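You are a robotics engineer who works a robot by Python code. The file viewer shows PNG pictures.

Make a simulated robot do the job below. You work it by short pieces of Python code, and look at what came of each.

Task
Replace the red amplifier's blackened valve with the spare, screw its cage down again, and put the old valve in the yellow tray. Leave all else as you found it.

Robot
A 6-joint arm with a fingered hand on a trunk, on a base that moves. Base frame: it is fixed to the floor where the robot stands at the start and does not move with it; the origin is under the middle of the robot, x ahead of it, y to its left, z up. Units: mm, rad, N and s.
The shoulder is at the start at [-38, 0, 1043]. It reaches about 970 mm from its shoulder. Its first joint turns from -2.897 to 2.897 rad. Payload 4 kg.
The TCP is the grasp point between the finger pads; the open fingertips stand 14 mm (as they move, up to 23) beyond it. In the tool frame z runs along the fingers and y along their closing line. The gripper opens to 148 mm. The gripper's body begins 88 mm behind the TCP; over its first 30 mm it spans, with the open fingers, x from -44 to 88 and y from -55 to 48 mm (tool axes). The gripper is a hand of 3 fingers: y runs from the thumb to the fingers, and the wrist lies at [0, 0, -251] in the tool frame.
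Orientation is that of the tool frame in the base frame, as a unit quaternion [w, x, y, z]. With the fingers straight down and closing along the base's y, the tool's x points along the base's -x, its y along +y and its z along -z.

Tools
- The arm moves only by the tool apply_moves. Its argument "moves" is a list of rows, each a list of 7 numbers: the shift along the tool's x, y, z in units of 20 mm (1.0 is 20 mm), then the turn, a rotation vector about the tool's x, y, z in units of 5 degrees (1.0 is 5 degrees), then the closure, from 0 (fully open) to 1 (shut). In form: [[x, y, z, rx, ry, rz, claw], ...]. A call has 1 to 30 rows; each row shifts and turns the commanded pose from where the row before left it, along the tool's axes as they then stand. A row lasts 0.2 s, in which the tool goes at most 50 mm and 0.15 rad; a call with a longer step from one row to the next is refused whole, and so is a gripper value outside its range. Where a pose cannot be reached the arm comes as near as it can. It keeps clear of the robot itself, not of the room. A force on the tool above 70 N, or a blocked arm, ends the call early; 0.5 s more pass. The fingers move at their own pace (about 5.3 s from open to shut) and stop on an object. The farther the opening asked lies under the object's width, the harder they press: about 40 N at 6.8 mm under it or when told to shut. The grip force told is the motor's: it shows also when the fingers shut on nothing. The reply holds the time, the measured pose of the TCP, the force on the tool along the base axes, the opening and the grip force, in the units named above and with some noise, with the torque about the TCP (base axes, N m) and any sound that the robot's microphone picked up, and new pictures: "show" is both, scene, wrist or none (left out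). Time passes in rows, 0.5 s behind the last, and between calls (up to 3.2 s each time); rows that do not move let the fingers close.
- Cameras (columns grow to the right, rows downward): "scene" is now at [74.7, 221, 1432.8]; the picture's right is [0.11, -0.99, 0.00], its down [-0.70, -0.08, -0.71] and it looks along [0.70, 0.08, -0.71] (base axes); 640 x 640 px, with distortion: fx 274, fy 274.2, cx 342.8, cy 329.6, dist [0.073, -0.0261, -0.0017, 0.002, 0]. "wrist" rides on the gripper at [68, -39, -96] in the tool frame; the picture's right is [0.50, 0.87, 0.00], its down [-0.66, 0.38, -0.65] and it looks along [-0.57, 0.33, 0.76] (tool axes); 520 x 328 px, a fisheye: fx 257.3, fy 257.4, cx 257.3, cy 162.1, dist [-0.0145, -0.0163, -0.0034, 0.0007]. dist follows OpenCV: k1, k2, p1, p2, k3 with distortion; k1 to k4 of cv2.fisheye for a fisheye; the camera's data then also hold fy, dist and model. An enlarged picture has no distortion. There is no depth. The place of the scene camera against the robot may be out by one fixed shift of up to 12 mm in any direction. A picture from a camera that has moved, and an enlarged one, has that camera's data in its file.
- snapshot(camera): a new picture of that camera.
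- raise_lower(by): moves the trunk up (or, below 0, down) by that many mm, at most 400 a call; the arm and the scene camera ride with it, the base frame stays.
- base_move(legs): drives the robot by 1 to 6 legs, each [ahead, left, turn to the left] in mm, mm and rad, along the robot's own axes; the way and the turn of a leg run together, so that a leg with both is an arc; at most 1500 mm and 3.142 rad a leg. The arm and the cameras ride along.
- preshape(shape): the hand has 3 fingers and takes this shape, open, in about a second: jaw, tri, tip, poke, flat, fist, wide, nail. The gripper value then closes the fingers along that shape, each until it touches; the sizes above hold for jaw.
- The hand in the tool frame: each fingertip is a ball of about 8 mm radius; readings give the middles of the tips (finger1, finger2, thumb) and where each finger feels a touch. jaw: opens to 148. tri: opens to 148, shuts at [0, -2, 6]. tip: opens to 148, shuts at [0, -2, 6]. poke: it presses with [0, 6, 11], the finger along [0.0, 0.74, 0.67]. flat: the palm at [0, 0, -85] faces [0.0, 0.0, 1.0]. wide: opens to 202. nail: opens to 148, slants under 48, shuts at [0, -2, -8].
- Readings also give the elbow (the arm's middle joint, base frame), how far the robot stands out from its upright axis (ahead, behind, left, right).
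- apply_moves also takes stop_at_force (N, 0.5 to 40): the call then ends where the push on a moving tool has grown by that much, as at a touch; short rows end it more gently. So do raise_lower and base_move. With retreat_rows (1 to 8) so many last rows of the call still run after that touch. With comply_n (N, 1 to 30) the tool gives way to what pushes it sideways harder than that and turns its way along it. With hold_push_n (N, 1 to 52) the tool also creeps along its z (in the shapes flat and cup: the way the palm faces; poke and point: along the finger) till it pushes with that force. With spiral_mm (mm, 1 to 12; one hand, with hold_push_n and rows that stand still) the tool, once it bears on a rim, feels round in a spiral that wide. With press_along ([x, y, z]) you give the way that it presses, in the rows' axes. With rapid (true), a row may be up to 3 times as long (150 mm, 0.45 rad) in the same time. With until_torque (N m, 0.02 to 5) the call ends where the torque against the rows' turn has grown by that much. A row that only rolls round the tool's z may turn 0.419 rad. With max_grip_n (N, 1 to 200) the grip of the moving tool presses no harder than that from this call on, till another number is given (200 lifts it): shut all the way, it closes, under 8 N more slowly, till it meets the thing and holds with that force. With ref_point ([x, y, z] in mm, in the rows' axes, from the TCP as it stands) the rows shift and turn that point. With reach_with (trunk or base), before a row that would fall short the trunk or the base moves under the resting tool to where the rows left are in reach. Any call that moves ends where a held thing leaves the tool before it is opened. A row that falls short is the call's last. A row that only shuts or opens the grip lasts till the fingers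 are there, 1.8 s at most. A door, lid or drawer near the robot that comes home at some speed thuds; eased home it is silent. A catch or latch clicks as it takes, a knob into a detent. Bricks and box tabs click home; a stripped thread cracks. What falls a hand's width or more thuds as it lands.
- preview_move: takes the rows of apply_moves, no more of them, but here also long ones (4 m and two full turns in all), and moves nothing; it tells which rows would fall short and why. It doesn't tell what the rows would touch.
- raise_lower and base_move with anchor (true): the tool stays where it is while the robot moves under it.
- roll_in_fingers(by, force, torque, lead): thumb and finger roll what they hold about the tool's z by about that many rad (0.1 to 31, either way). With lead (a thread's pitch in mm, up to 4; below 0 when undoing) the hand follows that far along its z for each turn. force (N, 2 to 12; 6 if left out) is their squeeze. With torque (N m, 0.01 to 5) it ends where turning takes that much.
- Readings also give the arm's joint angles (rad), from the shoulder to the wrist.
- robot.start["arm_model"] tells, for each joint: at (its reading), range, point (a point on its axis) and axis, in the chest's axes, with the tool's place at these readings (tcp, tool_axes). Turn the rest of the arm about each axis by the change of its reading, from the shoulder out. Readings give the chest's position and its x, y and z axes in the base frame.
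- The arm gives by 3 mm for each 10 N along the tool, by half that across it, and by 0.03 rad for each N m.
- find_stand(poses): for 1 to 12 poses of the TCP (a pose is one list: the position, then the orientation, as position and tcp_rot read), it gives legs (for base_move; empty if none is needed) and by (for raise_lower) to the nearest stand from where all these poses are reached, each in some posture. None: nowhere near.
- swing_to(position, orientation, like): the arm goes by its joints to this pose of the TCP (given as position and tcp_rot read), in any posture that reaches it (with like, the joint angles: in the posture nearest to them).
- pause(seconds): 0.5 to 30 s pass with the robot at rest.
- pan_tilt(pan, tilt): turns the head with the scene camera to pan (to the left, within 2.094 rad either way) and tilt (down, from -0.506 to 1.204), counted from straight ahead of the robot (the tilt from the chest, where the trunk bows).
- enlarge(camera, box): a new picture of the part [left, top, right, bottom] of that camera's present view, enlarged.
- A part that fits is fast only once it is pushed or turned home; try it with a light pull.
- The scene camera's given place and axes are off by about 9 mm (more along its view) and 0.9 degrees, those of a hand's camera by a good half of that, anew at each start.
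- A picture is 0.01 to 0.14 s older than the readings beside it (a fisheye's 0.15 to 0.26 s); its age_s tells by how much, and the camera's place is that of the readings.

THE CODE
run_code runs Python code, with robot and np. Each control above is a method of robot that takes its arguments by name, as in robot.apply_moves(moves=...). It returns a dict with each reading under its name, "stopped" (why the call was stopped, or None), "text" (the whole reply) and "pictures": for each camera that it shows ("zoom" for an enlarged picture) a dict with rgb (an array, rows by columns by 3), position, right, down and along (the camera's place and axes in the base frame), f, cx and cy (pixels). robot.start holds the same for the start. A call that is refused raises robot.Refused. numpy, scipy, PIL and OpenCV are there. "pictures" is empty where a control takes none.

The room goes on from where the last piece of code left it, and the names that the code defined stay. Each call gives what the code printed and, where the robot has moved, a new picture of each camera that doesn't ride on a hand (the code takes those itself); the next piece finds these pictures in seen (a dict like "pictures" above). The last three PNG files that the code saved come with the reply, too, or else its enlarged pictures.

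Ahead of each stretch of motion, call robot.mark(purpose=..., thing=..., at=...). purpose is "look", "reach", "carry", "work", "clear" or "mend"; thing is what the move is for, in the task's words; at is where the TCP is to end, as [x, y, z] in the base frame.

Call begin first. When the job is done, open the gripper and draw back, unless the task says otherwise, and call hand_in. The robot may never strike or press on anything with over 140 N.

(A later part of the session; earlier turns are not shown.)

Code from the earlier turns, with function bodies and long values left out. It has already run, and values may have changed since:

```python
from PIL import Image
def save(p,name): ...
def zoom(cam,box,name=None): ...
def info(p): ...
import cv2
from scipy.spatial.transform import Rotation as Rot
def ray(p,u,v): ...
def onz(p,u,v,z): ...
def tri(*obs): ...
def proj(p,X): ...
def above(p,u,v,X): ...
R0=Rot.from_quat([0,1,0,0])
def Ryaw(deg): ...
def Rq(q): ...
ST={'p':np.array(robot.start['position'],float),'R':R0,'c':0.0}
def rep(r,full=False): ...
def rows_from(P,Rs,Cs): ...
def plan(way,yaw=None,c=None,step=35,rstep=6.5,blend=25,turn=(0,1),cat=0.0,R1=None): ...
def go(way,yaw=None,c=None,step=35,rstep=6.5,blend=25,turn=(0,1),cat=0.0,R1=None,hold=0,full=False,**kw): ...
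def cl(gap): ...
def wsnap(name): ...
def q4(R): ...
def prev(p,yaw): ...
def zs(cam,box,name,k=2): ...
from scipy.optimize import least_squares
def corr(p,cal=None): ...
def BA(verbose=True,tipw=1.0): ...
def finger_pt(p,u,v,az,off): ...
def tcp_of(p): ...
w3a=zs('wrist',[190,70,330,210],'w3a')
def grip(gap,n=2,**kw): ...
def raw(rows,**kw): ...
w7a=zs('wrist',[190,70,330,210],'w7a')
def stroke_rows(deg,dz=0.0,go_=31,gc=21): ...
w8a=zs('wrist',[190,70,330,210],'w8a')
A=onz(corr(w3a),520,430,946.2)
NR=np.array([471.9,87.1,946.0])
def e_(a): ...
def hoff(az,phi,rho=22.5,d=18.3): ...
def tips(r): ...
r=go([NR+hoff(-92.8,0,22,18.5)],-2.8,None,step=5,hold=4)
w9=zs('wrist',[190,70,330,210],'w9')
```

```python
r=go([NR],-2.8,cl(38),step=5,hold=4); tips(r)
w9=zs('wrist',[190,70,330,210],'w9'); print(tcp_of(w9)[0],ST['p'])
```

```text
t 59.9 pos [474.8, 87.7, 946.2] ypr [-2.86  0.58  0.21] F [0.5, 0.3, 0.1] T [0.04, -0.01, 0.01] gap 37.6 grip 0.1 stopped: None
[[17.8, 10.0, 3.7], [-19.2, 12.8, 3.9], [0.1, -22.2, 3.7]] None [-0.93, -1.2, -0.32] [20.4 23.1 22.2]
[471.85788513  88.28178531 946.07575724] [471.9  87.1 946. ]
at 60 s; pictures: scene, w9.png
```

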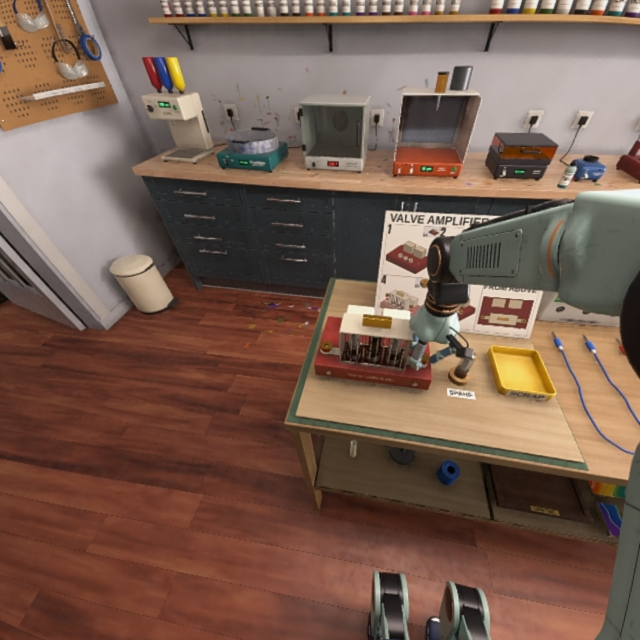

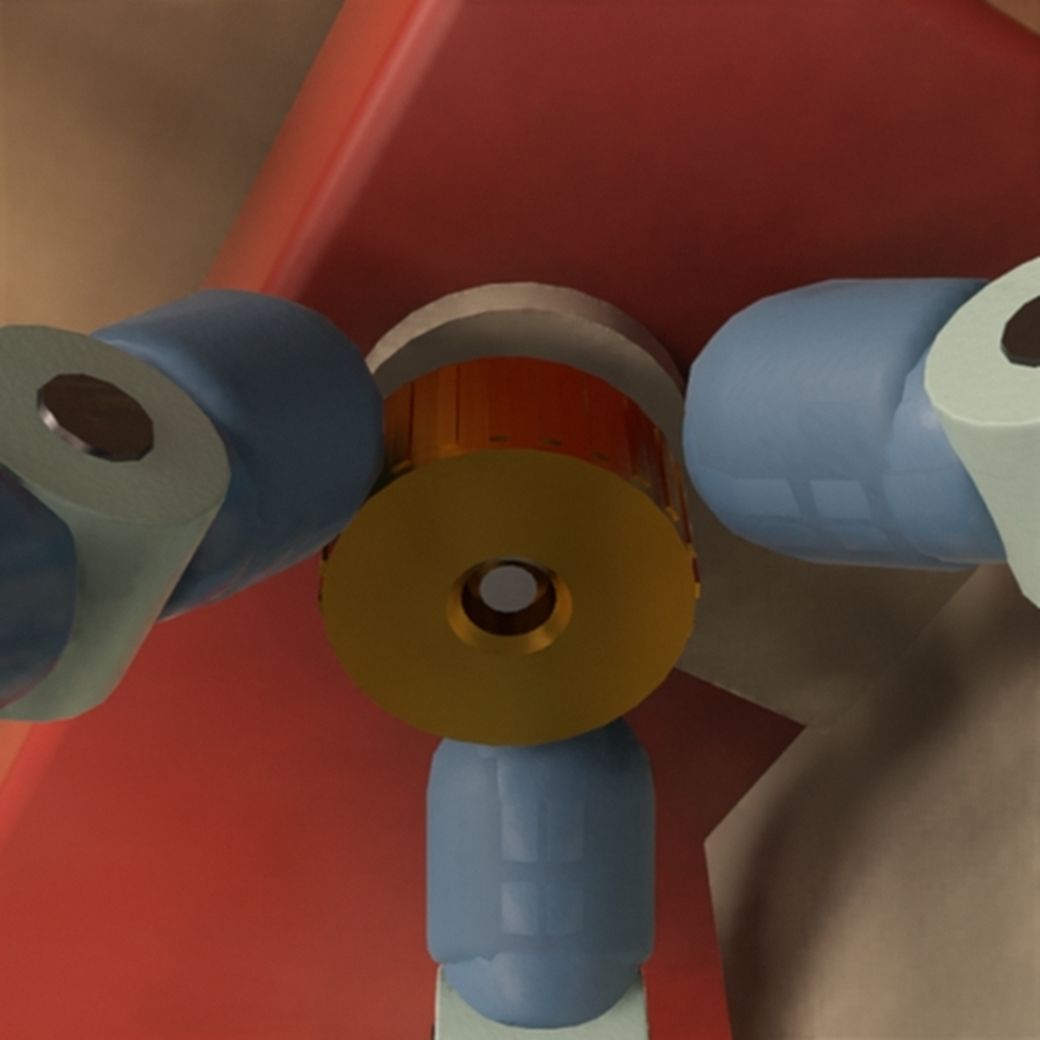

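```python
from scipy.ndimage import map_coordinates,gaussian_filter
def fit_circle(p,C,rad,free=(0,1),win=(14,6,3),arc=(0,360),draw=None,fit_r=False,n=120):
    q=corr(p); im=np.log(gaussian_filter(p['rgb'].astype(float),(1.2,1.2,0))+12); C=np.array(C,float); th=np.radians(np.linspace(*arc,n,endpoint=False))
    ring=lambda C,r:C+r*np.stack([np.cos(th),np.sin(th),0*th],1); free=list(free)
    for w in win:
        uv=proj(q,ring(C,rad)); t=proj(q,ring(C,rad)+0.01*np.stack([-np.sin(th),np.cos(th),0*th],1))-uv; nn=np.stack([t[:,1],-t[:,0]],1); nn/=np.linalg.norm(nn,axis=1)[:,None]
        s=np.arange(-w,w+.01,.25); pts=uv[:,None]+s[None,:,None]*nn[:,None]
        v=np.stack([map_coordinates(im[...,k],[pts[...,1],pts[...,0]],order=1,mode='nearest') for k in range(3)],-1)
        g=gaussian_filter(np.linalg.norm(np.gradient(v,axis=1),axis=2),(0,3)); j=g.argmax(1); E=pts[np.arange(n),j]; wt=np.minimum(g.max(1)/np.median(g.max(1)),1)*((j>0)&(j<len(s)-1))
        def res(x):
            D=C.copy(); D[free]=x[:len(free)]; return ((proj(q,ring(D,x[-1] if fit_r else rad))-E)*nn).sum(1)*wt
        sol=least_squares(res,np.r_[C[free],[rad] if fit_r else []],loss='cauchy',f_scale=1.0); C[free]=sol.x[:len(free)]
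        if fit_r: rad=sol.x[-1]
    if draw is not None: cv2.polylines(draw,[np.round(proj(q,ring(C,rad))*16).astype(np.int32)],arc==(0,360),(0,255,0),1,cv2.LINE_AA,4)
    return C,rad,float(np.mean((np.abs(res(sol.x))<1.2)&(wt>0.3)))
for nm,p,st,cs in [('w3a',w3a,(519,568),(520,584)),('w7a',w7a,(517,591),(518,606)),('w8a',w8a,(512,578),(513,595)),('w9',w9,(508,587),(509,605))]:
    S,rs,ok=fit_circle(p,onz(corr(p),*st,943.9),2.0,win=(5,3),fit_r=True)
    N,rn,ok2=fit_circle(p,onz(corr(p),*cs,946.2),12.75,win=(6,3),fit_r=True)
    H=above(corr(p),*proj(corr(p),N)[0],S)
    print(nm,S.round(2),round(rs,2),ok,round(rn,2),ok2,'top',H.round(2))
def tipaz(r):
    T=np.array(r['fingertips']); T[:,2]=0; return ST['R'].apply(T)
def roll_path(C,T,sgn,ncyc,phi=22,d=17.0,m=4,dz=0.0):
    az=np.degrees(np.arctan2(T[:,1],T[:,0])); order=sorted(range(3),key=lambda i:(-sgn*(az[i]-az[2]))%360); P=[]
    for k in range(ncyc):
        for i in order:
            for f in np.linspace(-phi,phi,m): P.append(C+d*e_(az[i]+sgn*f)-T[i])
    P=np.array(P); P[:,2]+=np.linspace(0,dz,len(P)); return P
def follow(P,hold=0,**kw):
    rows=rows_from(P,[ST['R']]*len(P),[ST['c']]*len(P))+[[0,0,0,0,0,0,ST['c']]]*hold
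    return raw(rows,**kw)
T=tipaz(r); Cn=np.array([472.3,86.6,945.0])
P=roll_path(Cn,T,+1,2); print((P[:12]-Cn).round(1))
r=follow(np.vstack([P,Cn]),hold=1); rep(r); tips(r)
w10=zs('wrist',[190,70,330,210],'w10'); print(tcp_of(w10)[0],ST['p'])
```

```text
w3a [471.9   86.53 943.9 ] 2.05 1.0 12.54 0.75 top [471.88  86.56 945.8 ]
w7a [473.78  88.3  943.9 ] 2.1 1.0 12.85 0.49166666666666664 top [473.78  88.3  945.74]
w8a [474.06  87.56 943.9 ] 2.11 1.0 12.89 0.45 top [474.06  87.56 945.92]
w9 [473.43  87.22 943.9 ] 2.11 1.0 12.9 0.6916666666666667 top [473.43  87.24 945.98]
[[-6.   6.8  0. ]
 [-1.9  5.4  0. ]
 [ 2.5  5.2  0. ]
 [ 6.7  6.1  0. ]
 [ 7.3  2.9  0. ]
 [ 4.2 -0.1  0. ]
 [ 1.9 -3.7  0. ]
 [ 0.6 -7.9  0. ]
 [-3.  -9.2  0. ]
 [-4.2 -5.1  0. ]
 [-6.4 -1.3  0. ]
 [-9.5  1.7  0. ]]
t 65.6 pos [474.9, 88.9, 944.2] ypr [-2.86  0.58  0.21] F [-0.1, 0.3, 0.2] T [-0.01, -0.02, -0.01] gap 38.3 grip 0.0 stopped: None
[[23.1, 12.6, 5.6], [-23.1, 13.9, 6.3], [0.2, -26.3, 6.1]] None None [26.3 27.  26.3]
[473.71966444  88.99873266 944.02605911] [472.3  86.6 945. ]
at 66 s; pictures: scene, w10.png
```

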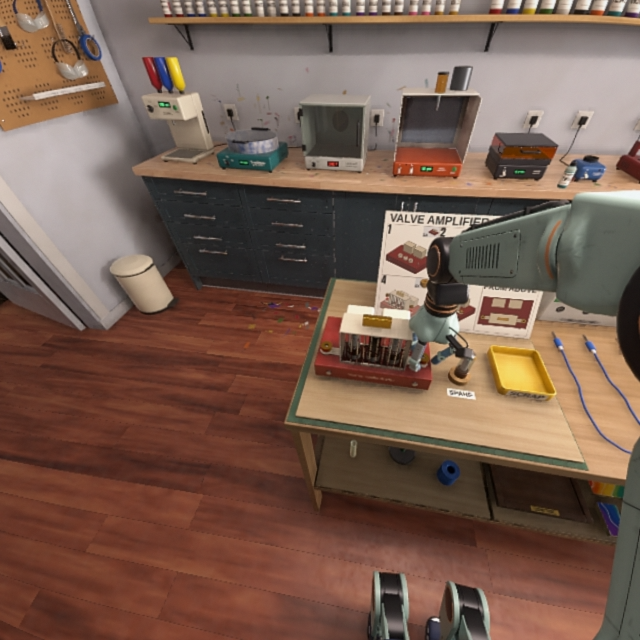

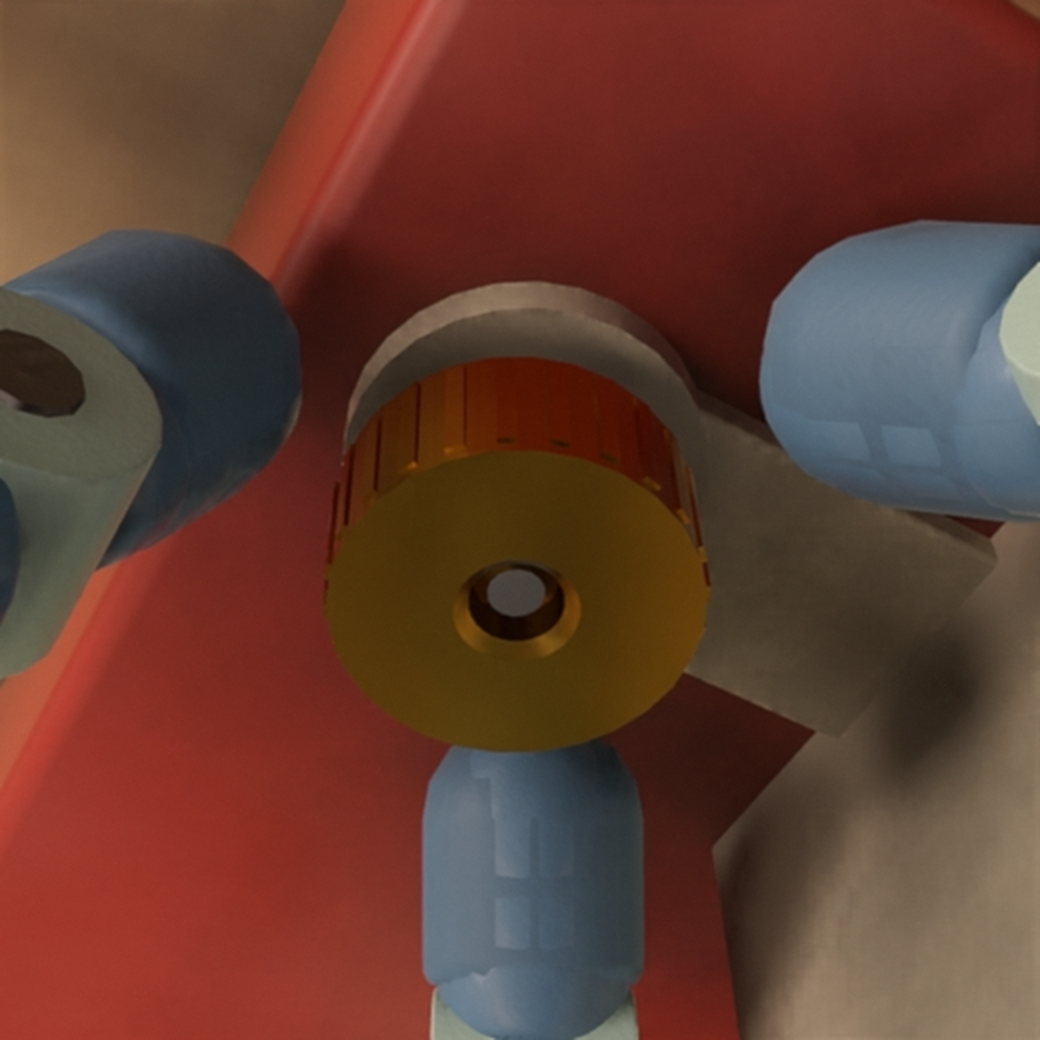

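```python
def nutmeas(p,guess,verbose=True):
    t,R=tcp_of(p)
    N,rn,ok2=fit_circle(p,guess,12.85,win=(30,14,6,3))
    N,rn,ok2=fit_circle(p,N,12.85,win=(4,3),fit_r=True)
    S,rs,ok=fit_circle(p,[N[0],N[1],943.9],2.1,win=(8,4,3))
    H=above(corr(p),*proj(corr(p),N)[0],S)
    if verbose: print('stud',S.round(2),round(ok,2),'nut',N.round(2),'r',round(rn,2),round(ok2,2),'top by stud',H[2].round(2),'nut-tcp',(N-t).round(2))
    return N-t,H[2]
dN,_=nutmeas(w10,[473.5,87.5,946])
Cn=ST['p']+np.r_[dN[:2],0]; print(Cn)
r=go([Cn],None,cl(29.5),hold=3); tips(r)
w11=zs('wrist',[190,70,330,210],'w11'); dN,_=nutmeas(w11,[473.5,87.5,946])
```

```text
stud [474.03  87.87 943.9 ] 0.98 nut [474.02  87.89 946.  ] r 12.9 0.68 top by stud 946.0 nut-tcp [ 0.31 -1.11  1.97]
[472.60500492  85.48781369 945.        ]
t 66.8 pos [475.2, 86.7, 945.1] ypr [-2.86  0.58  0.21] F [-0.2, 0.6, -0.9] T [-0.01, -0.01, 0.03] gap 29.4 grip 0.1 stopped: None
[[20.8, 12.3, 6.1], [-20.2, 11.8, 6.3], [0.4, -23.3, 5.8]] None [0.26, 0.22, -0.39] [24.2 23.4 23.3]
stud [473.68  88.54 943.9 ] 0.97 nut [473.65  88.54 946.  ] r 12.91 0.74 top by stud 945.97 nut-tcp [ 0.22 -0.05  1.4 ]
at 67 s; pictures: scene, w11.png
```

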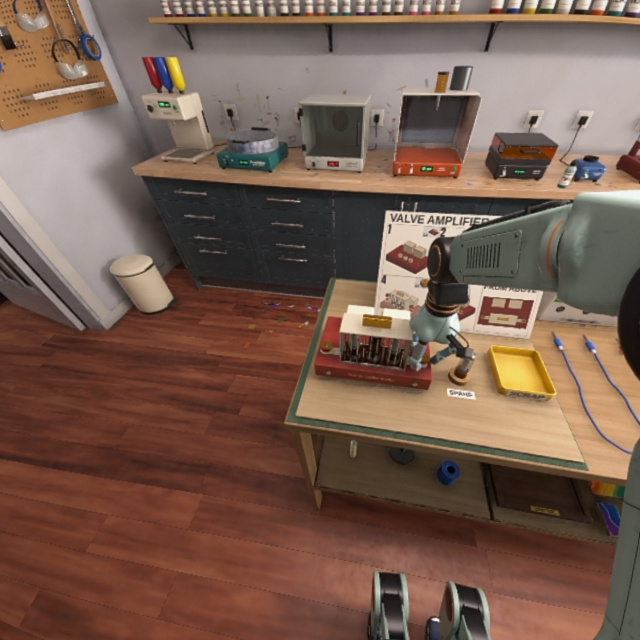

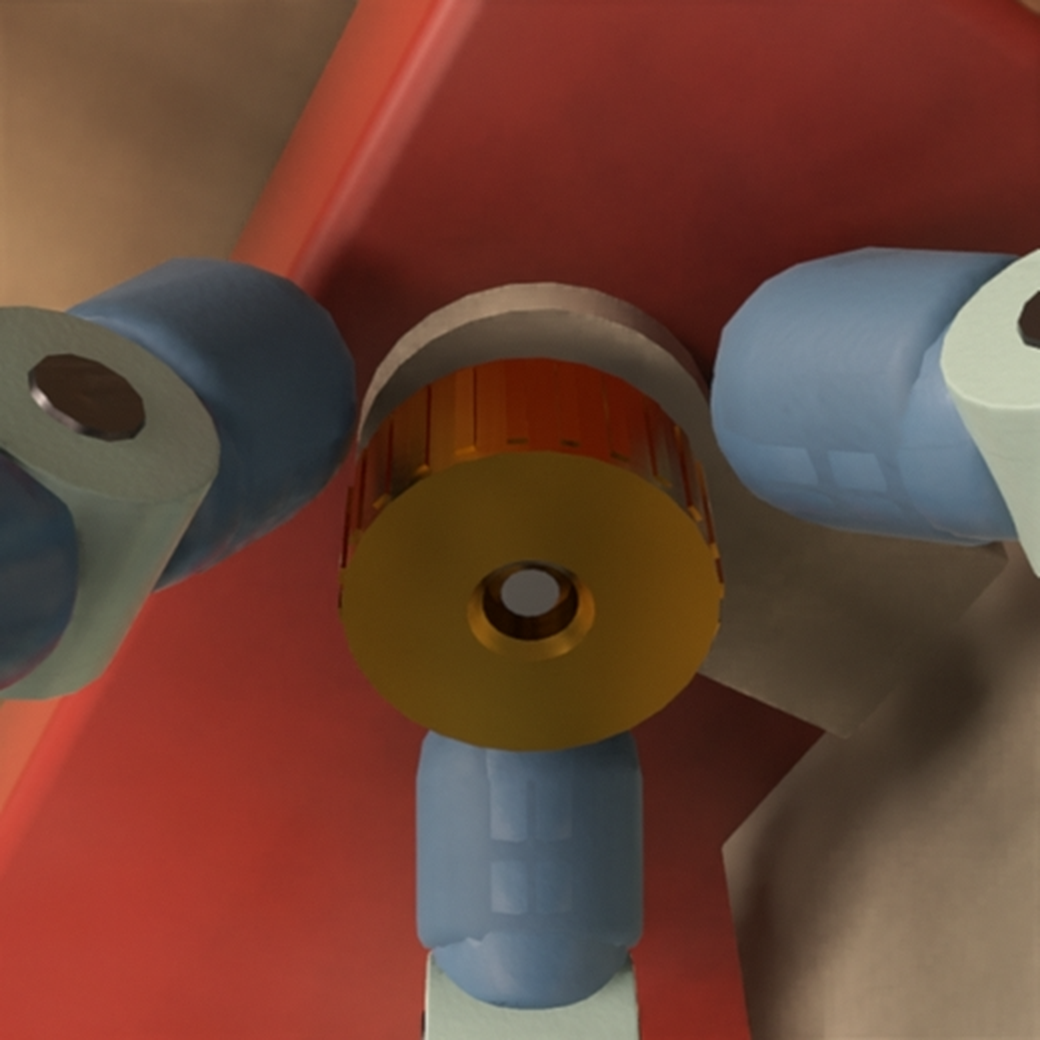

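```python
Rt=Rot.from_euler('x',3,degrees=True)*Ryaw(-2.8)
T=Rt.apply(np.array([[20.4,11.8,6],[-20.4,11.8,6],[0,-23.5,6]])); T[:,2]=0
P=roll_path(Cn,T,+1,1)
r=go([P[0]],R1=Rt,step=30,hold=2); tips(r)
w12=zs('wrist',[190,70,330,210],'w12')
r=follow(P[1:3],hold=2); rep(r); tips(r)
w13=zs('wrist',[190,70,330,210],'w13')
```

```text
t 67.7 pos [469.0, 92.2, 945.1] ypr [-2.85  0.54  3.08] F [0.2, -2.4, 0.2] T [-0.05, 0.02, 0.03] gap 29.3 grip 0.0 stopped: None
[[20.1, 11.6, 6.0], [-20.2, 12.0, 5.4], [-0.1, -25.2, 6.5]] [None, None, [-0.8, -19.8, 6.8]] [0.77, -1.99, 0.04] [23.2 23.5 25.2]
t 68.6 pos [476.0, 92.1, 944.4] ypr [-3.08  0.77  3.08] F [-1.9, -3.7, 0.9] T [-0.04, 0.04, -0.07] gap 30.3 grip 0.1 stopped: None
[[20.1, 11.6, 6.0], [-20.2, 12.0, 5.4], [0.3, -24.4, 5.4]] [None, None, [0.1, -17.6, 6.0]] [-1.72, -3.87, 0.7] [23.2 23.5 24.4]
at 69 s; pictures: scene, w12.png, w13.png
```

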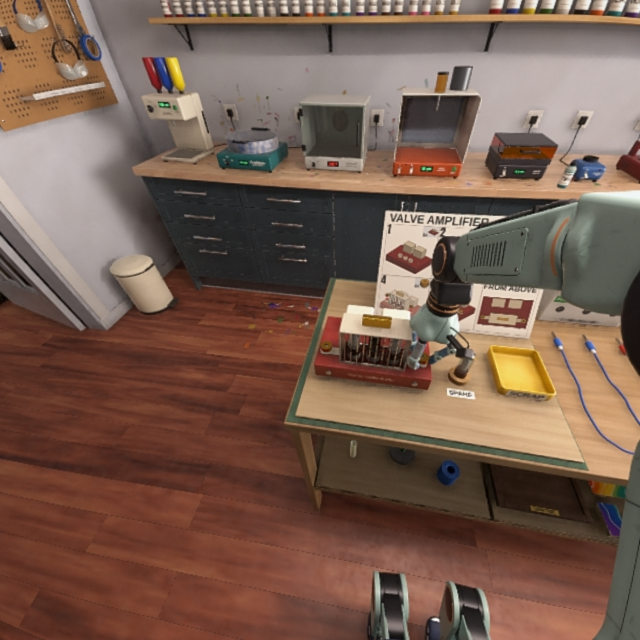

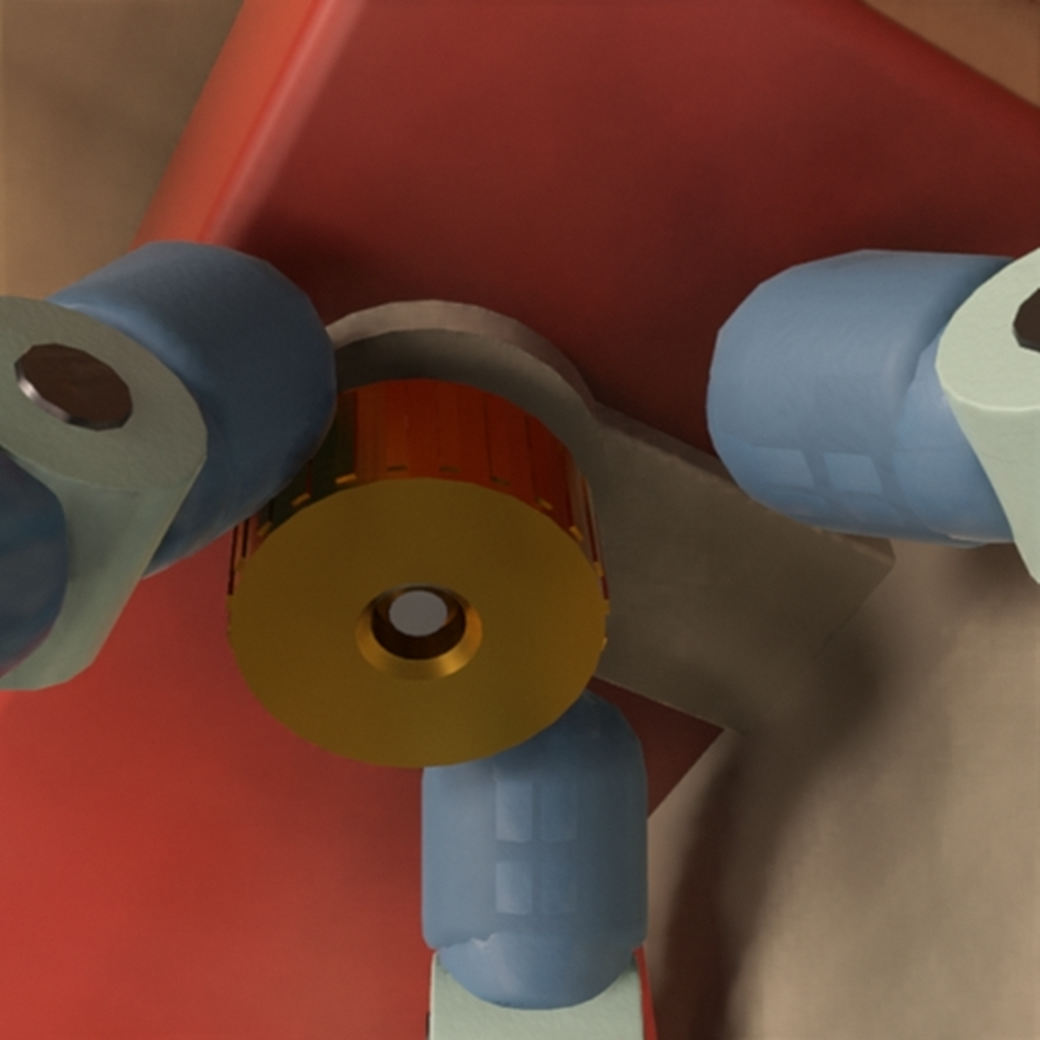

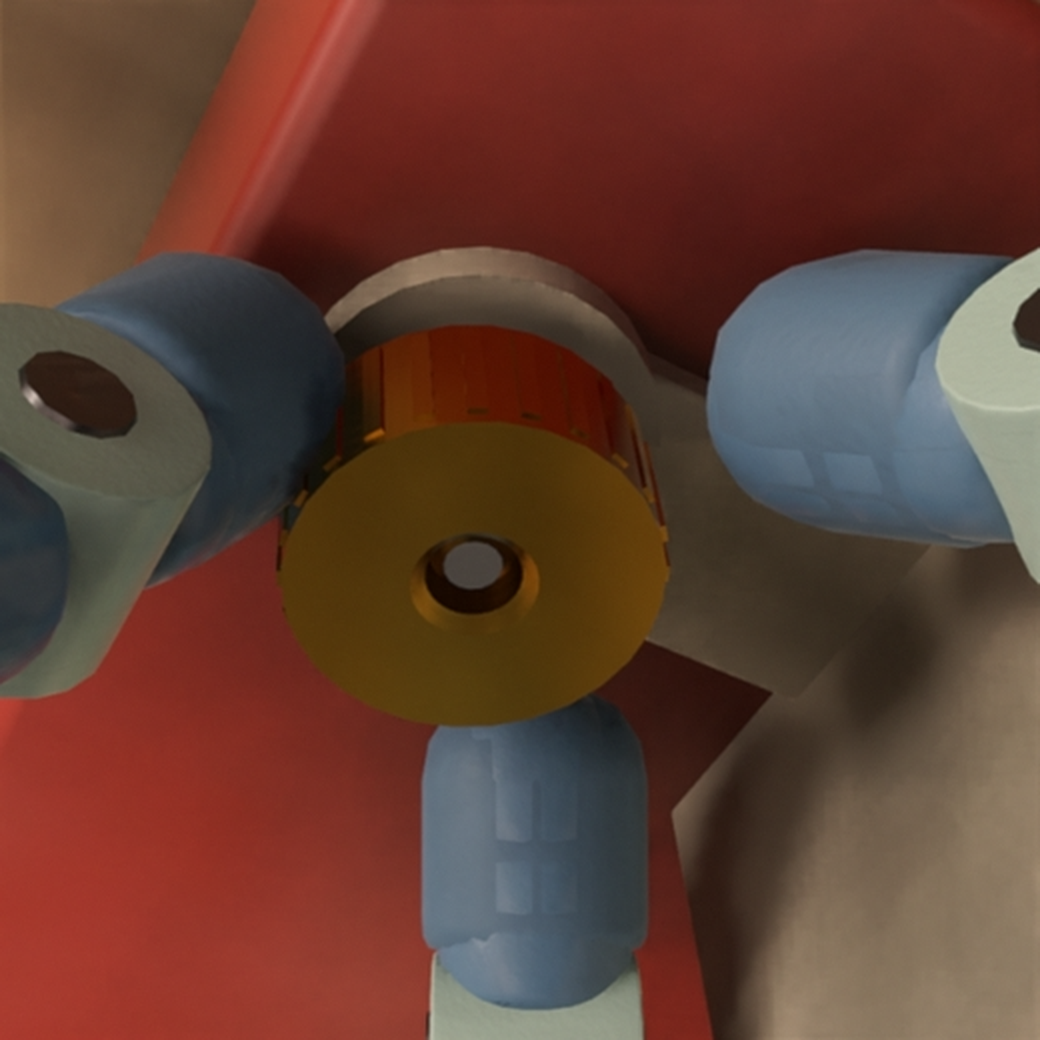

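```python
P=roll_path(Cn,T,+1,3)
r=follow(P[3:27],hold=2); rep(r); tips(r)
w14=zs('wrist',[190,70,330,210],'w14')
for p in (w13,w14): nutmeas(p,[473.7,88,946])
```

```text
t 74.3 pos [476.1, 92.5, 945.0] ypr [-2.85  0.65  2.97] F [-0.9, -3.3, 0.7] T [-0.03, 0.03, -0.03] gap 29.2 grip 0.0 stopped: None
[[18.5, 11.1, 6.0], [-18.5, 9.9, 5.6], [-0.2, -24.0, 6.3]] [None, None, [-0.5, -18.3, 7.1]] [-1.58, -2.12, 1.0] [21.6 21.  24. ]
stud [472.93  87.18 943.9 ] 0.98 nut [472.82  87.21 946.  ] r 12.76 0.51 top by stud 945.89 nut-tcp [-1.67 -5.41  3.39]
stud [474.32  88.69 943.9 ] 0.97 nut [474.41  88.77 946.  ] r 13.04 0.61 top by stud 946.16 nut-tcp [ 0.62 -4.2   0.83]
at 74 s; pictures: scene, w14.png
```

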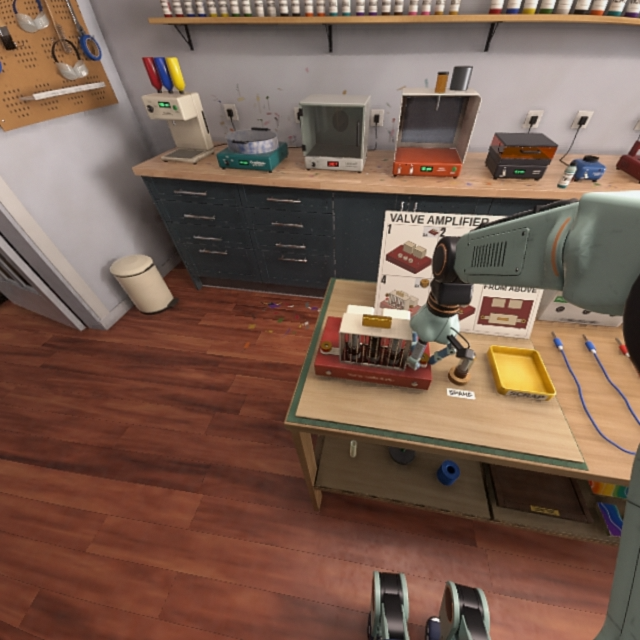

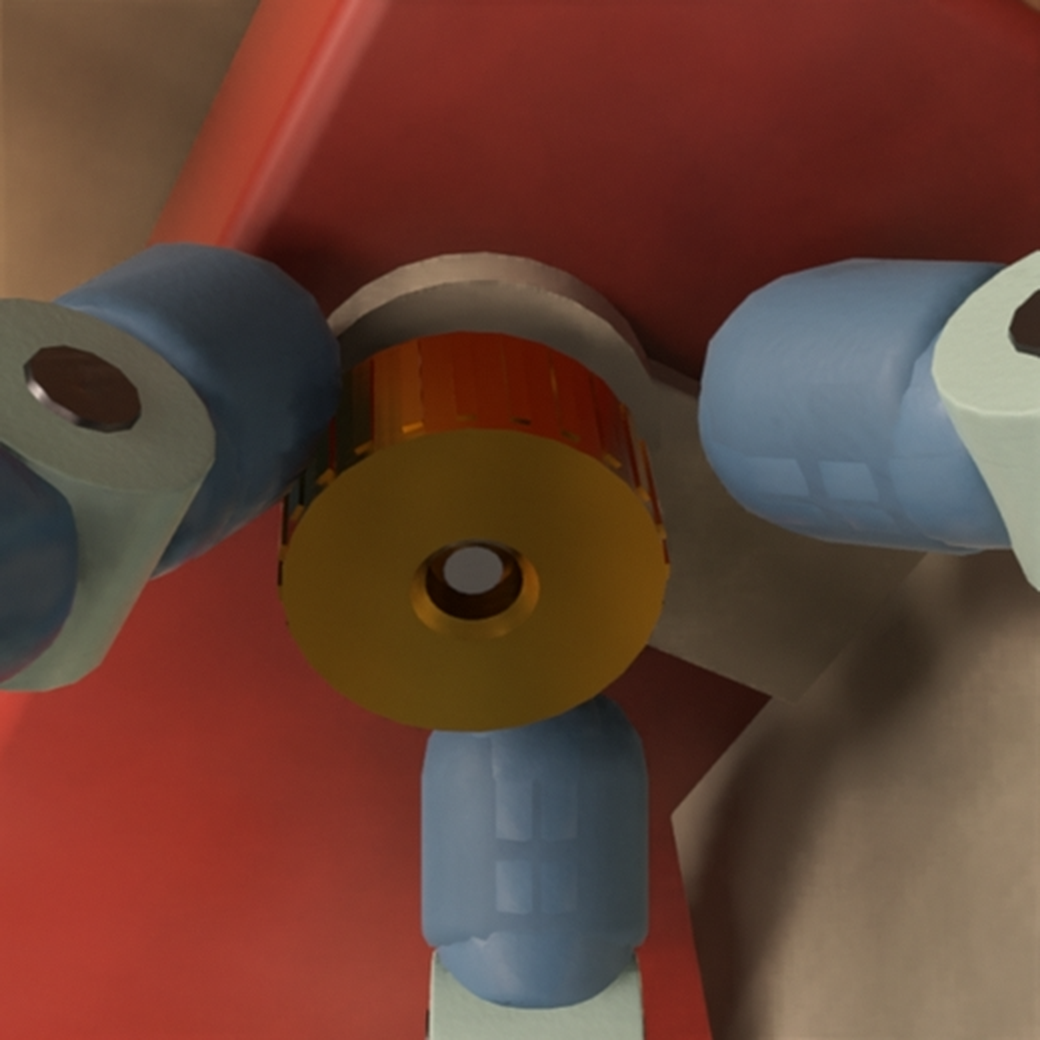

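```python
def f2_off(gap,R): 
    rho=gap/2+8.4; v=R.apply([-rho*0.866,rho*0.5,0]); return v
def spread(C,R,g0,g1,d0,d1,n=22,lag=2):
    # change the opening while finger2 stays beside the nut (at distance d from its axis)
    u=f2_off(0,R); u/=np.linalg.norm(u); P=[];Cs=[]
    for k in range(1,n+lag+1):
        a=min(k/n,1); b=np.clip((k-lag)/n,0,1)
        if g1<g0: a,b=b,a
        Cs.append(cl(g0+(g1-g0)*a)); P.append(C+u*(d0+(d1-d0)*min(1,b*4 if g1>g0 else max(0,b*4-3)))-f2_off(g0+(g1-g0)*b,R))
    return raw(rows_from(P,[R]*len(P),Cs))
RR=Ryaw(-2.8); Cn=np.array([472.7,85.5,946.5])
r=spread(Cn,RR,29.5,148,23.2,26); rep(r); tips(r)
p=wsnap('v15')
```

```text
t 79.6 pos [424.8, 61.2, 946.3] ypr [-2.86  0.23  0.11] F [0.3, -0.1, -1.1] T [-0.01, 0.02, 0.01] gap 148.2 grip 0.1 stopped: None
[[70.7, 41.2, 6.6], [-71.4, 40.8, 5.5], [0.1, -82.1, 6.2]] None None [81.8 82.2 82.1]
at 80 s; pictures: scene, v15.png
```

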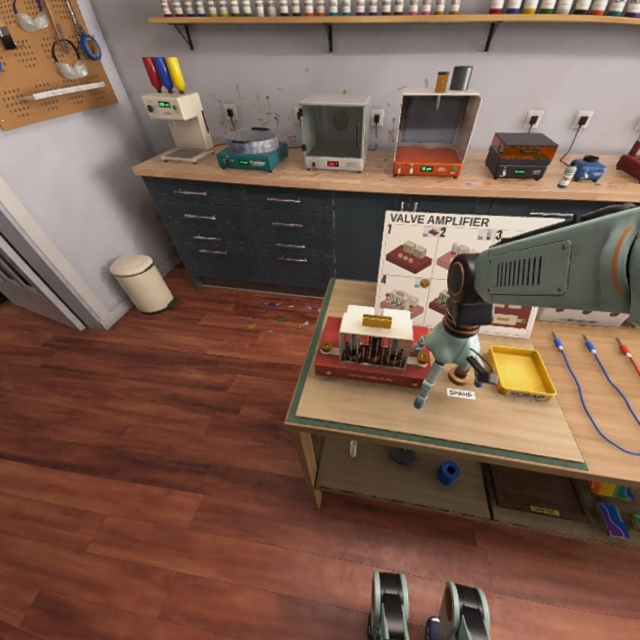

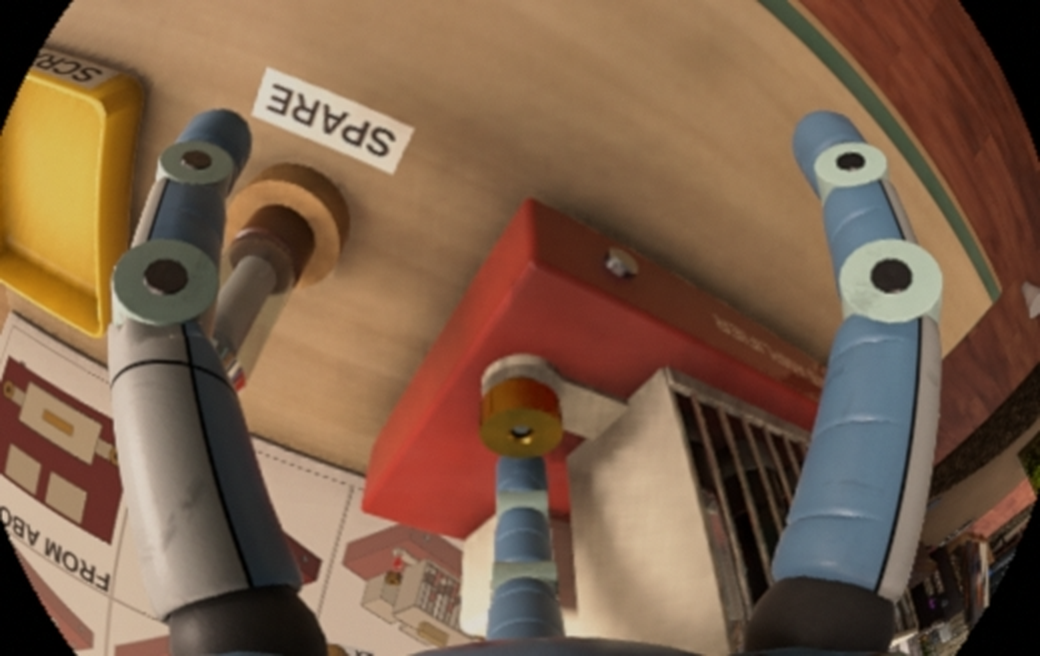

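```python
def orbit(C,a0,a1,d=15.5,step=22.5,dz=0.0,hold=0,**kw):
    n=int(round(abs(a1-a0)/step)); off=f2_off(147.6,ST['R'])
    P=[C+d*e_(a0+(a1-a0)*k/n)-off+[0,0,dz*k/n] for k in range(1,n+1)]
    return follow(np.array(P),hold=hold,**kw)
w15=zs('wrist',[220,165,300,245],'w15')
for k in range(4):
    r=orbit(Cn,27+90*k,27+90*(k+1)); a=27+90*(k+1); F=np.array(r['contact_force'])
    print(a,'normal',round(F@e_(a),1),'tang',round(F@e_(a+90),1),'z',F[2],r['fingertips'][1],r.get('touch'),r['stopped'])
    if np.linalg.norm(F)>14 or r['stopped']: break
w16=zs('wrist',[220,165,300,245],'w16')
```

```text
117 normal 2.6 tang -1.5 z 0.5 [-69.7, 42.5, 5.5] [None, [-71.6, 36.1, 2.4], None] None
207 normal 3.9 tang -0.7 z -1.3 [-70.0, 35.5, 6.8] [None, [-73.8, 42.5, 5.6], None] None
297 normal 2.0 tang -0.3 z 0.3 [-80.1, 42.9, 2.7] [None, [-73.4, 48.2, -1.4], None] None
387 normal 3.8 tang -1.8 z 0.2 [-73.5, 44.3, 4.9] [None, [-65.2, 40.5, 0.1], None] None
at 85 s; pictures: scene, w15.png, w16.png
```

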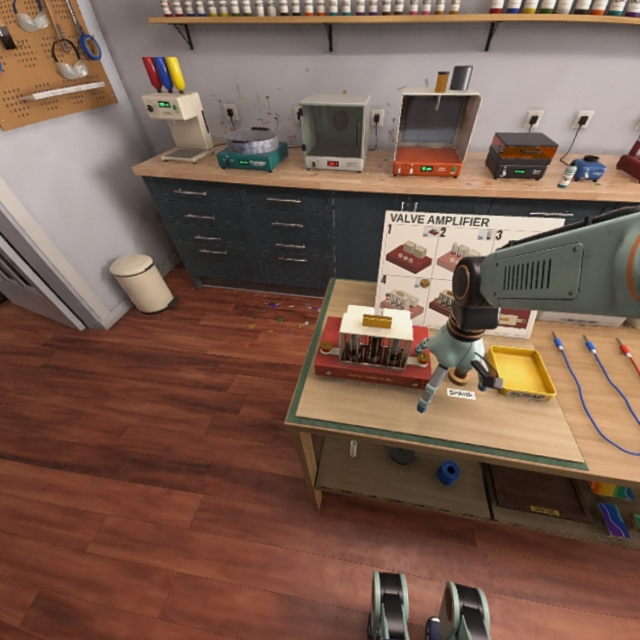

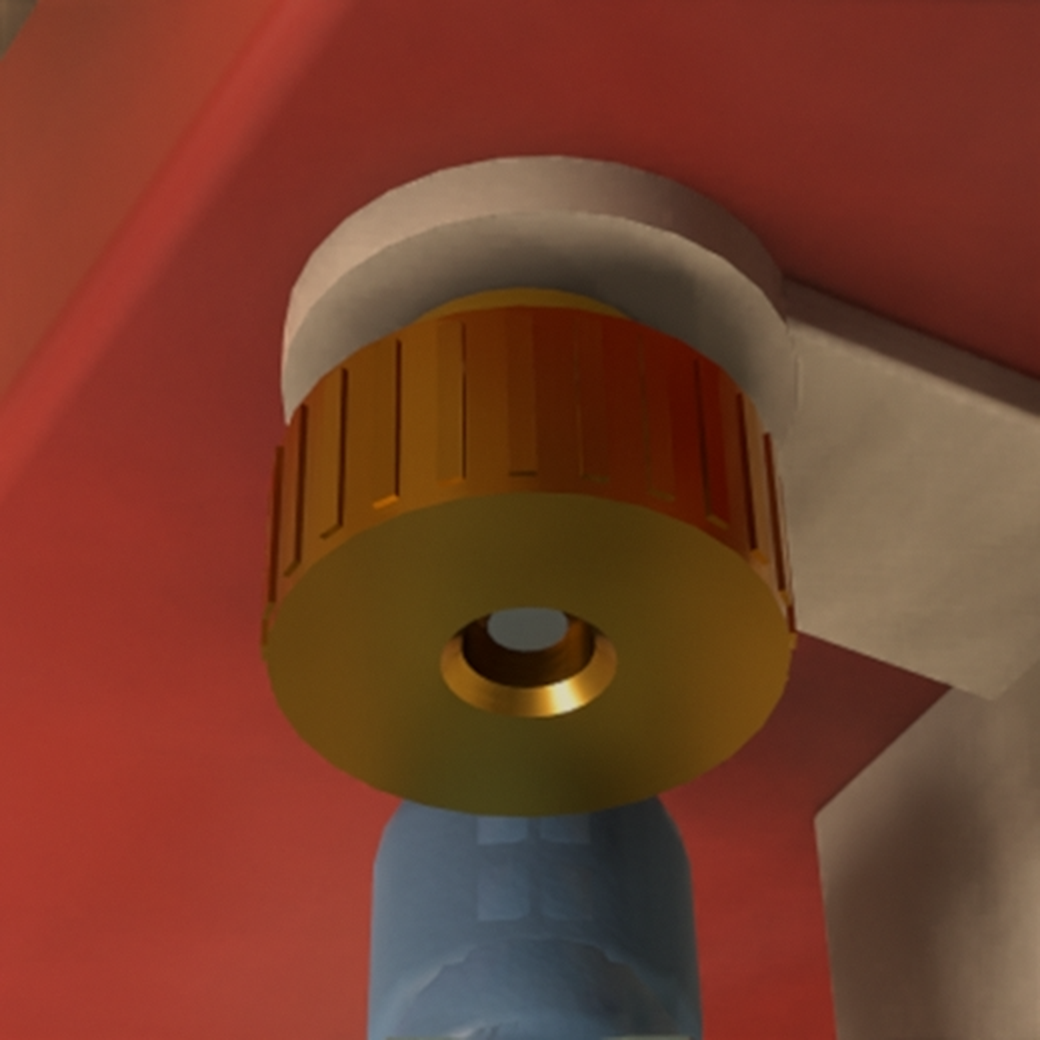

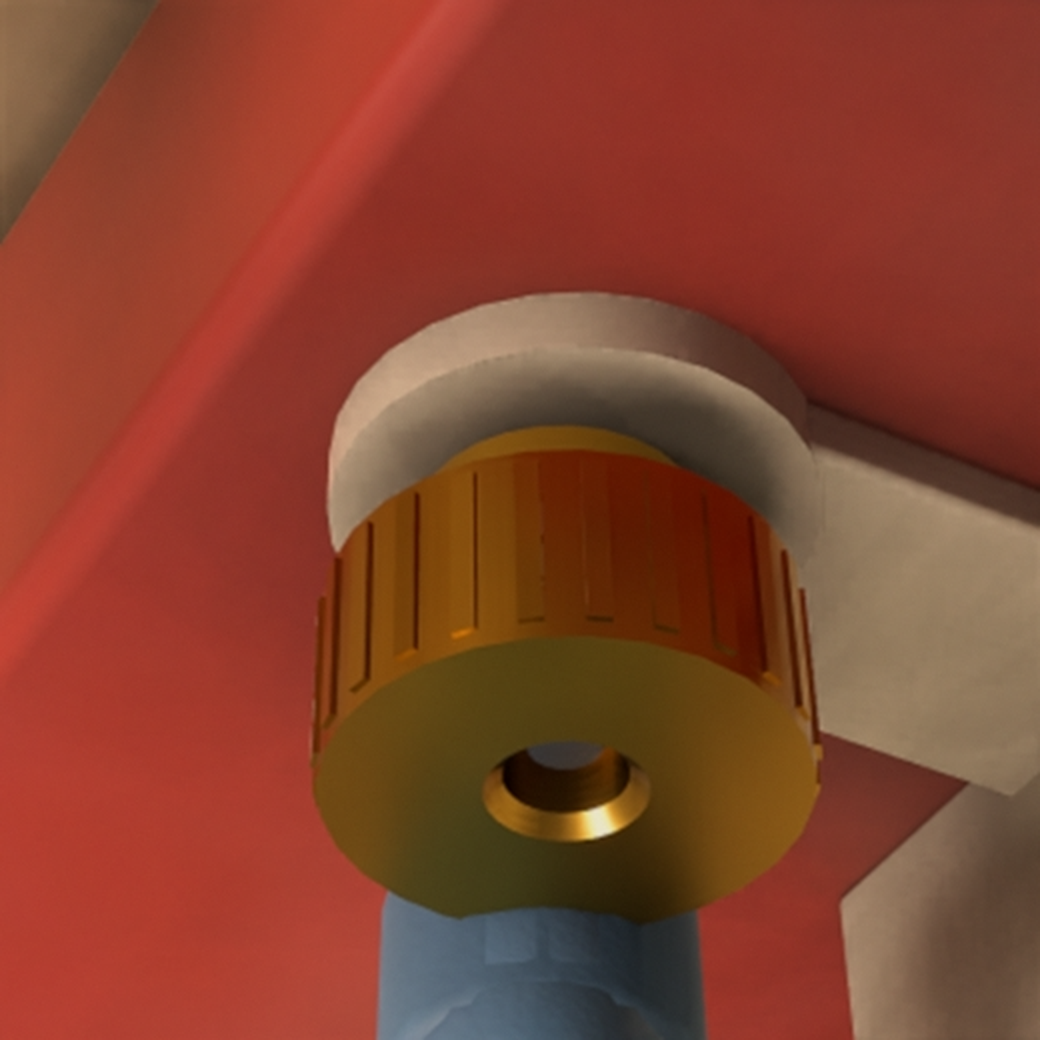

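```python
def rise(p,xy,z,camaz,ref=None,show=None):
    # nut top (known radius) against the lug's ring
    best=None
    for dx in (-1.5,0,1.5):
        E,_,ok=fit_circle(p,np.r_[xy,924]+dx*e_(camaz),RE,win=(16,6,3),arc=(camaz-70,camaz+70),n=60)
        if best is None or ok>best[1]: best=(E,ok)
    E,ok=best; ax=E+(ref if ref is not None else 0); best=None
    for dz in np.arange(-2,4.1,1):
        N,_,ok2=fit_circle(p,[ax[0],ax[1],z+dz],12.85,win=(14,6,3))
        if best is None or ok2>best[1]: best=(N,ok2)
    N,ok2=best; H=above(corr(p),*proj(corr(p),N)[0],ax)
    if show:
        im=p['rgb'].copy(); fit_circle(p,E,RE,win=(2,),arc=(camaz-70,camaz+70),draw=im); fit_circle(p,N,12.85,win=(2,),draw=im); Image.fromarray(im).save(show)
    print('lug',E.round(2),round(ok,2),'nut',N.round(2),round(ok2,2),'top',H[2].round(2),'side',((H-ax)@e_(camaz+90)).round(2))
    return H[2],N-E
q=corr(w15); A=np.array([onz(q,u,v,924) for u,v in [(298,285),(400,187),(540,155),(680,186),(775,265)]])
s=least_squares(lambda x:np.linalg.norm(A[:,:2]-x[:2],axis=1)-x[2],[473,88,14]); print(s.x); RE=s.x[2]; EXY=s.x[:2]
_,ref=rise(w15,EXY,946.15,207); 
N,_,_=fit_circle(w15,onz(q,528,661,946.15),12.85,win=(8,3)); E,_,_=fit_circle(w15,np.r_[EXY,924],RE,win=(6,3),arc=(137,277)); refR=np.r_[(N-E)[:2],0]; print(refR)
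rise(w15,EXY,946.15,207,refR); h,_=rise(w16,EXY,946.5,207,refR)
r=orbit(Cn,27,27+720,d=12,step=24); rep(r); tips(r)
w17=zs('wrist',[220,175,305,260],'w17'); h,_=rise(w17,EXY,h+1,207,refR,'w17.png')
```

```text
[471.83371217  87.8036561   13.80917816]
lug [471.81  87.65 924.  ] 0.83 nut [472.06  86.75 946.15] 0.72 top 945.99 side 0.91
[ 0.25030729 -0.89528946  0.        ]
lug [471.81  87.65 924.  ] 0.83 nut [472.06  86.75 946.15] 0.72 top 946.15 side 0.0
lug [473.4   87.59 924.  ] 0.87 nut [473.85  86.85 946.5 ] 0.57 top 946.68 side -0.04
t 91.5 pos [415.0, 55.7, 947.3] ypr [-3.44 -0.11  0.12] F [6.5, -1.4, 2.2] T [0.05, -0.12, -0.28] gap 148.2 grip 0.0 stopped: None
[[70.7, 41.2, 6.6], [-76.9, 41.6, 3.5], [0.1, -82.1, 6.2]] [None, [-70.2, 38.0, -1.2], None] None [81.8 87.4 82.1]
lug [473.93  88.7  924.  ] 0.88 nut [474.43  87.95 947.68] 0.67 top 947.88 side -0.01
at 92 s; pictures: scene, w17.png
```

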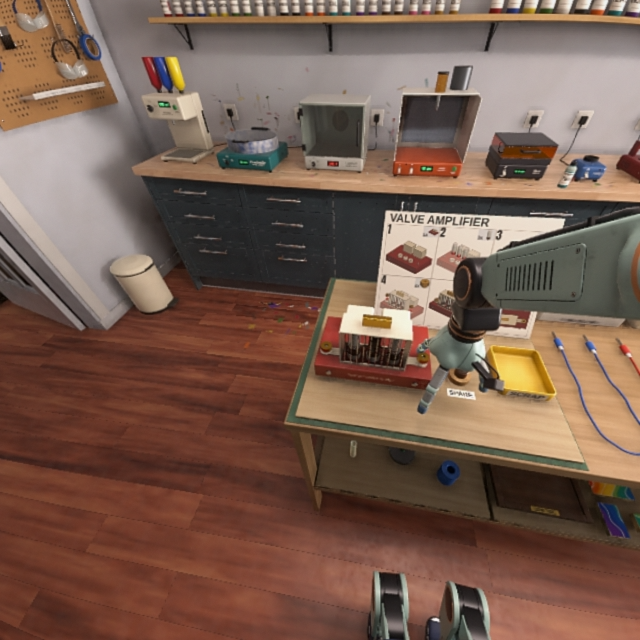

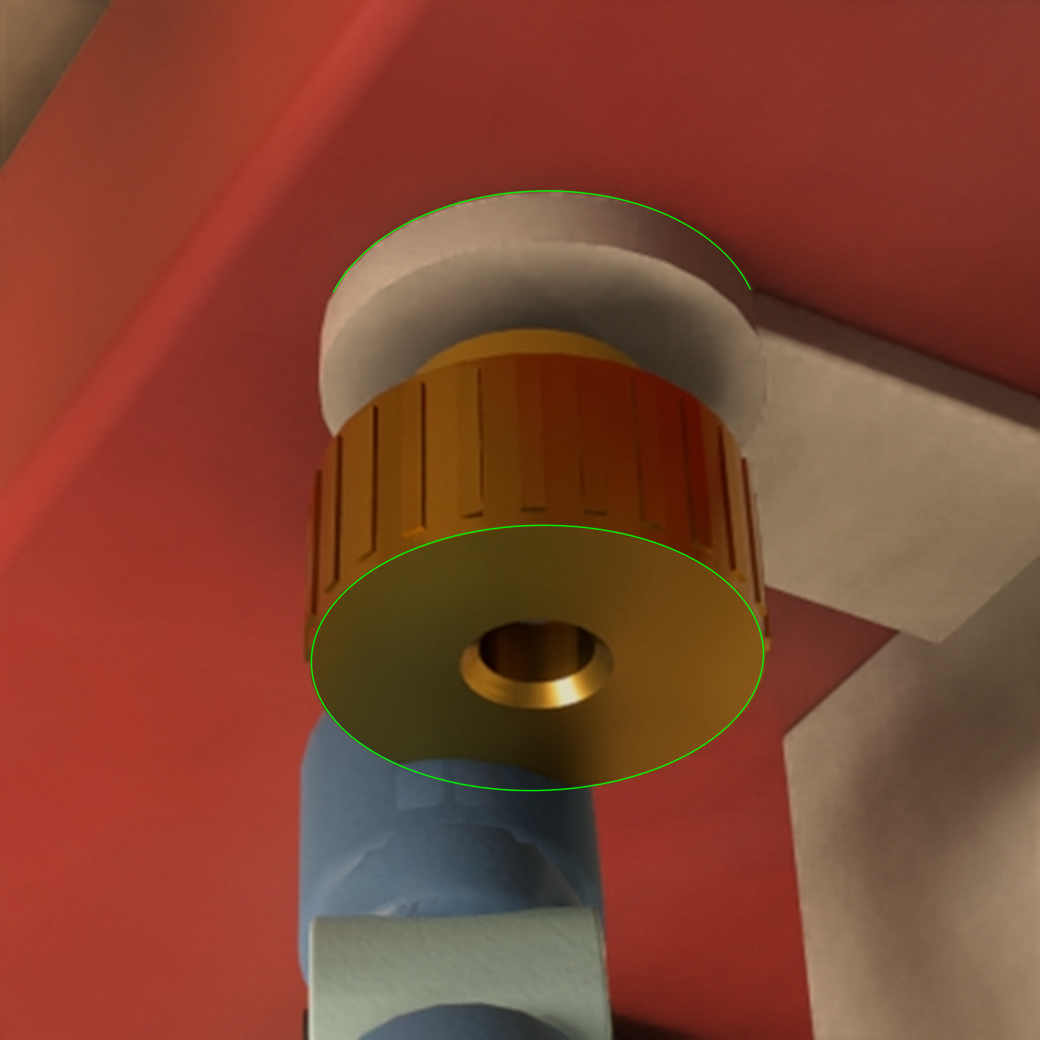

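```python
def sound(r):
    s=[l for l in r['text'].split('\n') if any(k in l.lower() for k in('sound','heard','click','thud','crack','microphone'))]
    if s: print('SOUND',s)
for k in range(3):
    r=orbit(Cn,27,27+720,d=13.5,step=24,dz=1.2 if k else 0.6); Cn[2]=ST['p'][2]; rep(r); sound(r)
    w18=zs('wrist',[220,175,305,260],'w18'); h0=h; h,dd=rise(w18,EXY+[1,0],h+1,207,refR,'w18.png')
    if h-h0<0.6 or r['stopped']: break
```

```text
t 98.8 pos [415.4, 55.1, 947.4] ypr [-3.44  0.01  0.23] F [5.1, -1.1, 1.4] T [0.06, -0.1, -0.35] gap 148.2 grip 0.1 stopped: None
lug [473.77  88.64 924.  ] 0.8 nut [473.2   87.37 949.88] 0.62 top 949.27 side -0.06
t 106.3 pos [415.1, 56.3, 946.9] ypr [-2.98  0.23  0.11] F [3.5, 2.6, 0.2] T [0.0, -0.02, 0.0] gap 148.2 grip 0.0 stopped: None
lug [472.29  89.16 924.  ] 0.95 nut [472.14  88.15 952.27] 0.42 top 952.0 side -0.09
t 112.8 pos [415.5, 56.6, 946.8] ypr [-2.98  0.12  0.23] F [4.4, 0.5, 2.7] T [0.06, -0.07, -0.05] gap 148.2 grip 0.0 stopped: None
lug [471.37  87.49 924.  ] 0.42 nut [471.73  86.65 955.  ] 0.44 top 955.08 side -0.0
at 113 s; pictures: scene, w18.png
```

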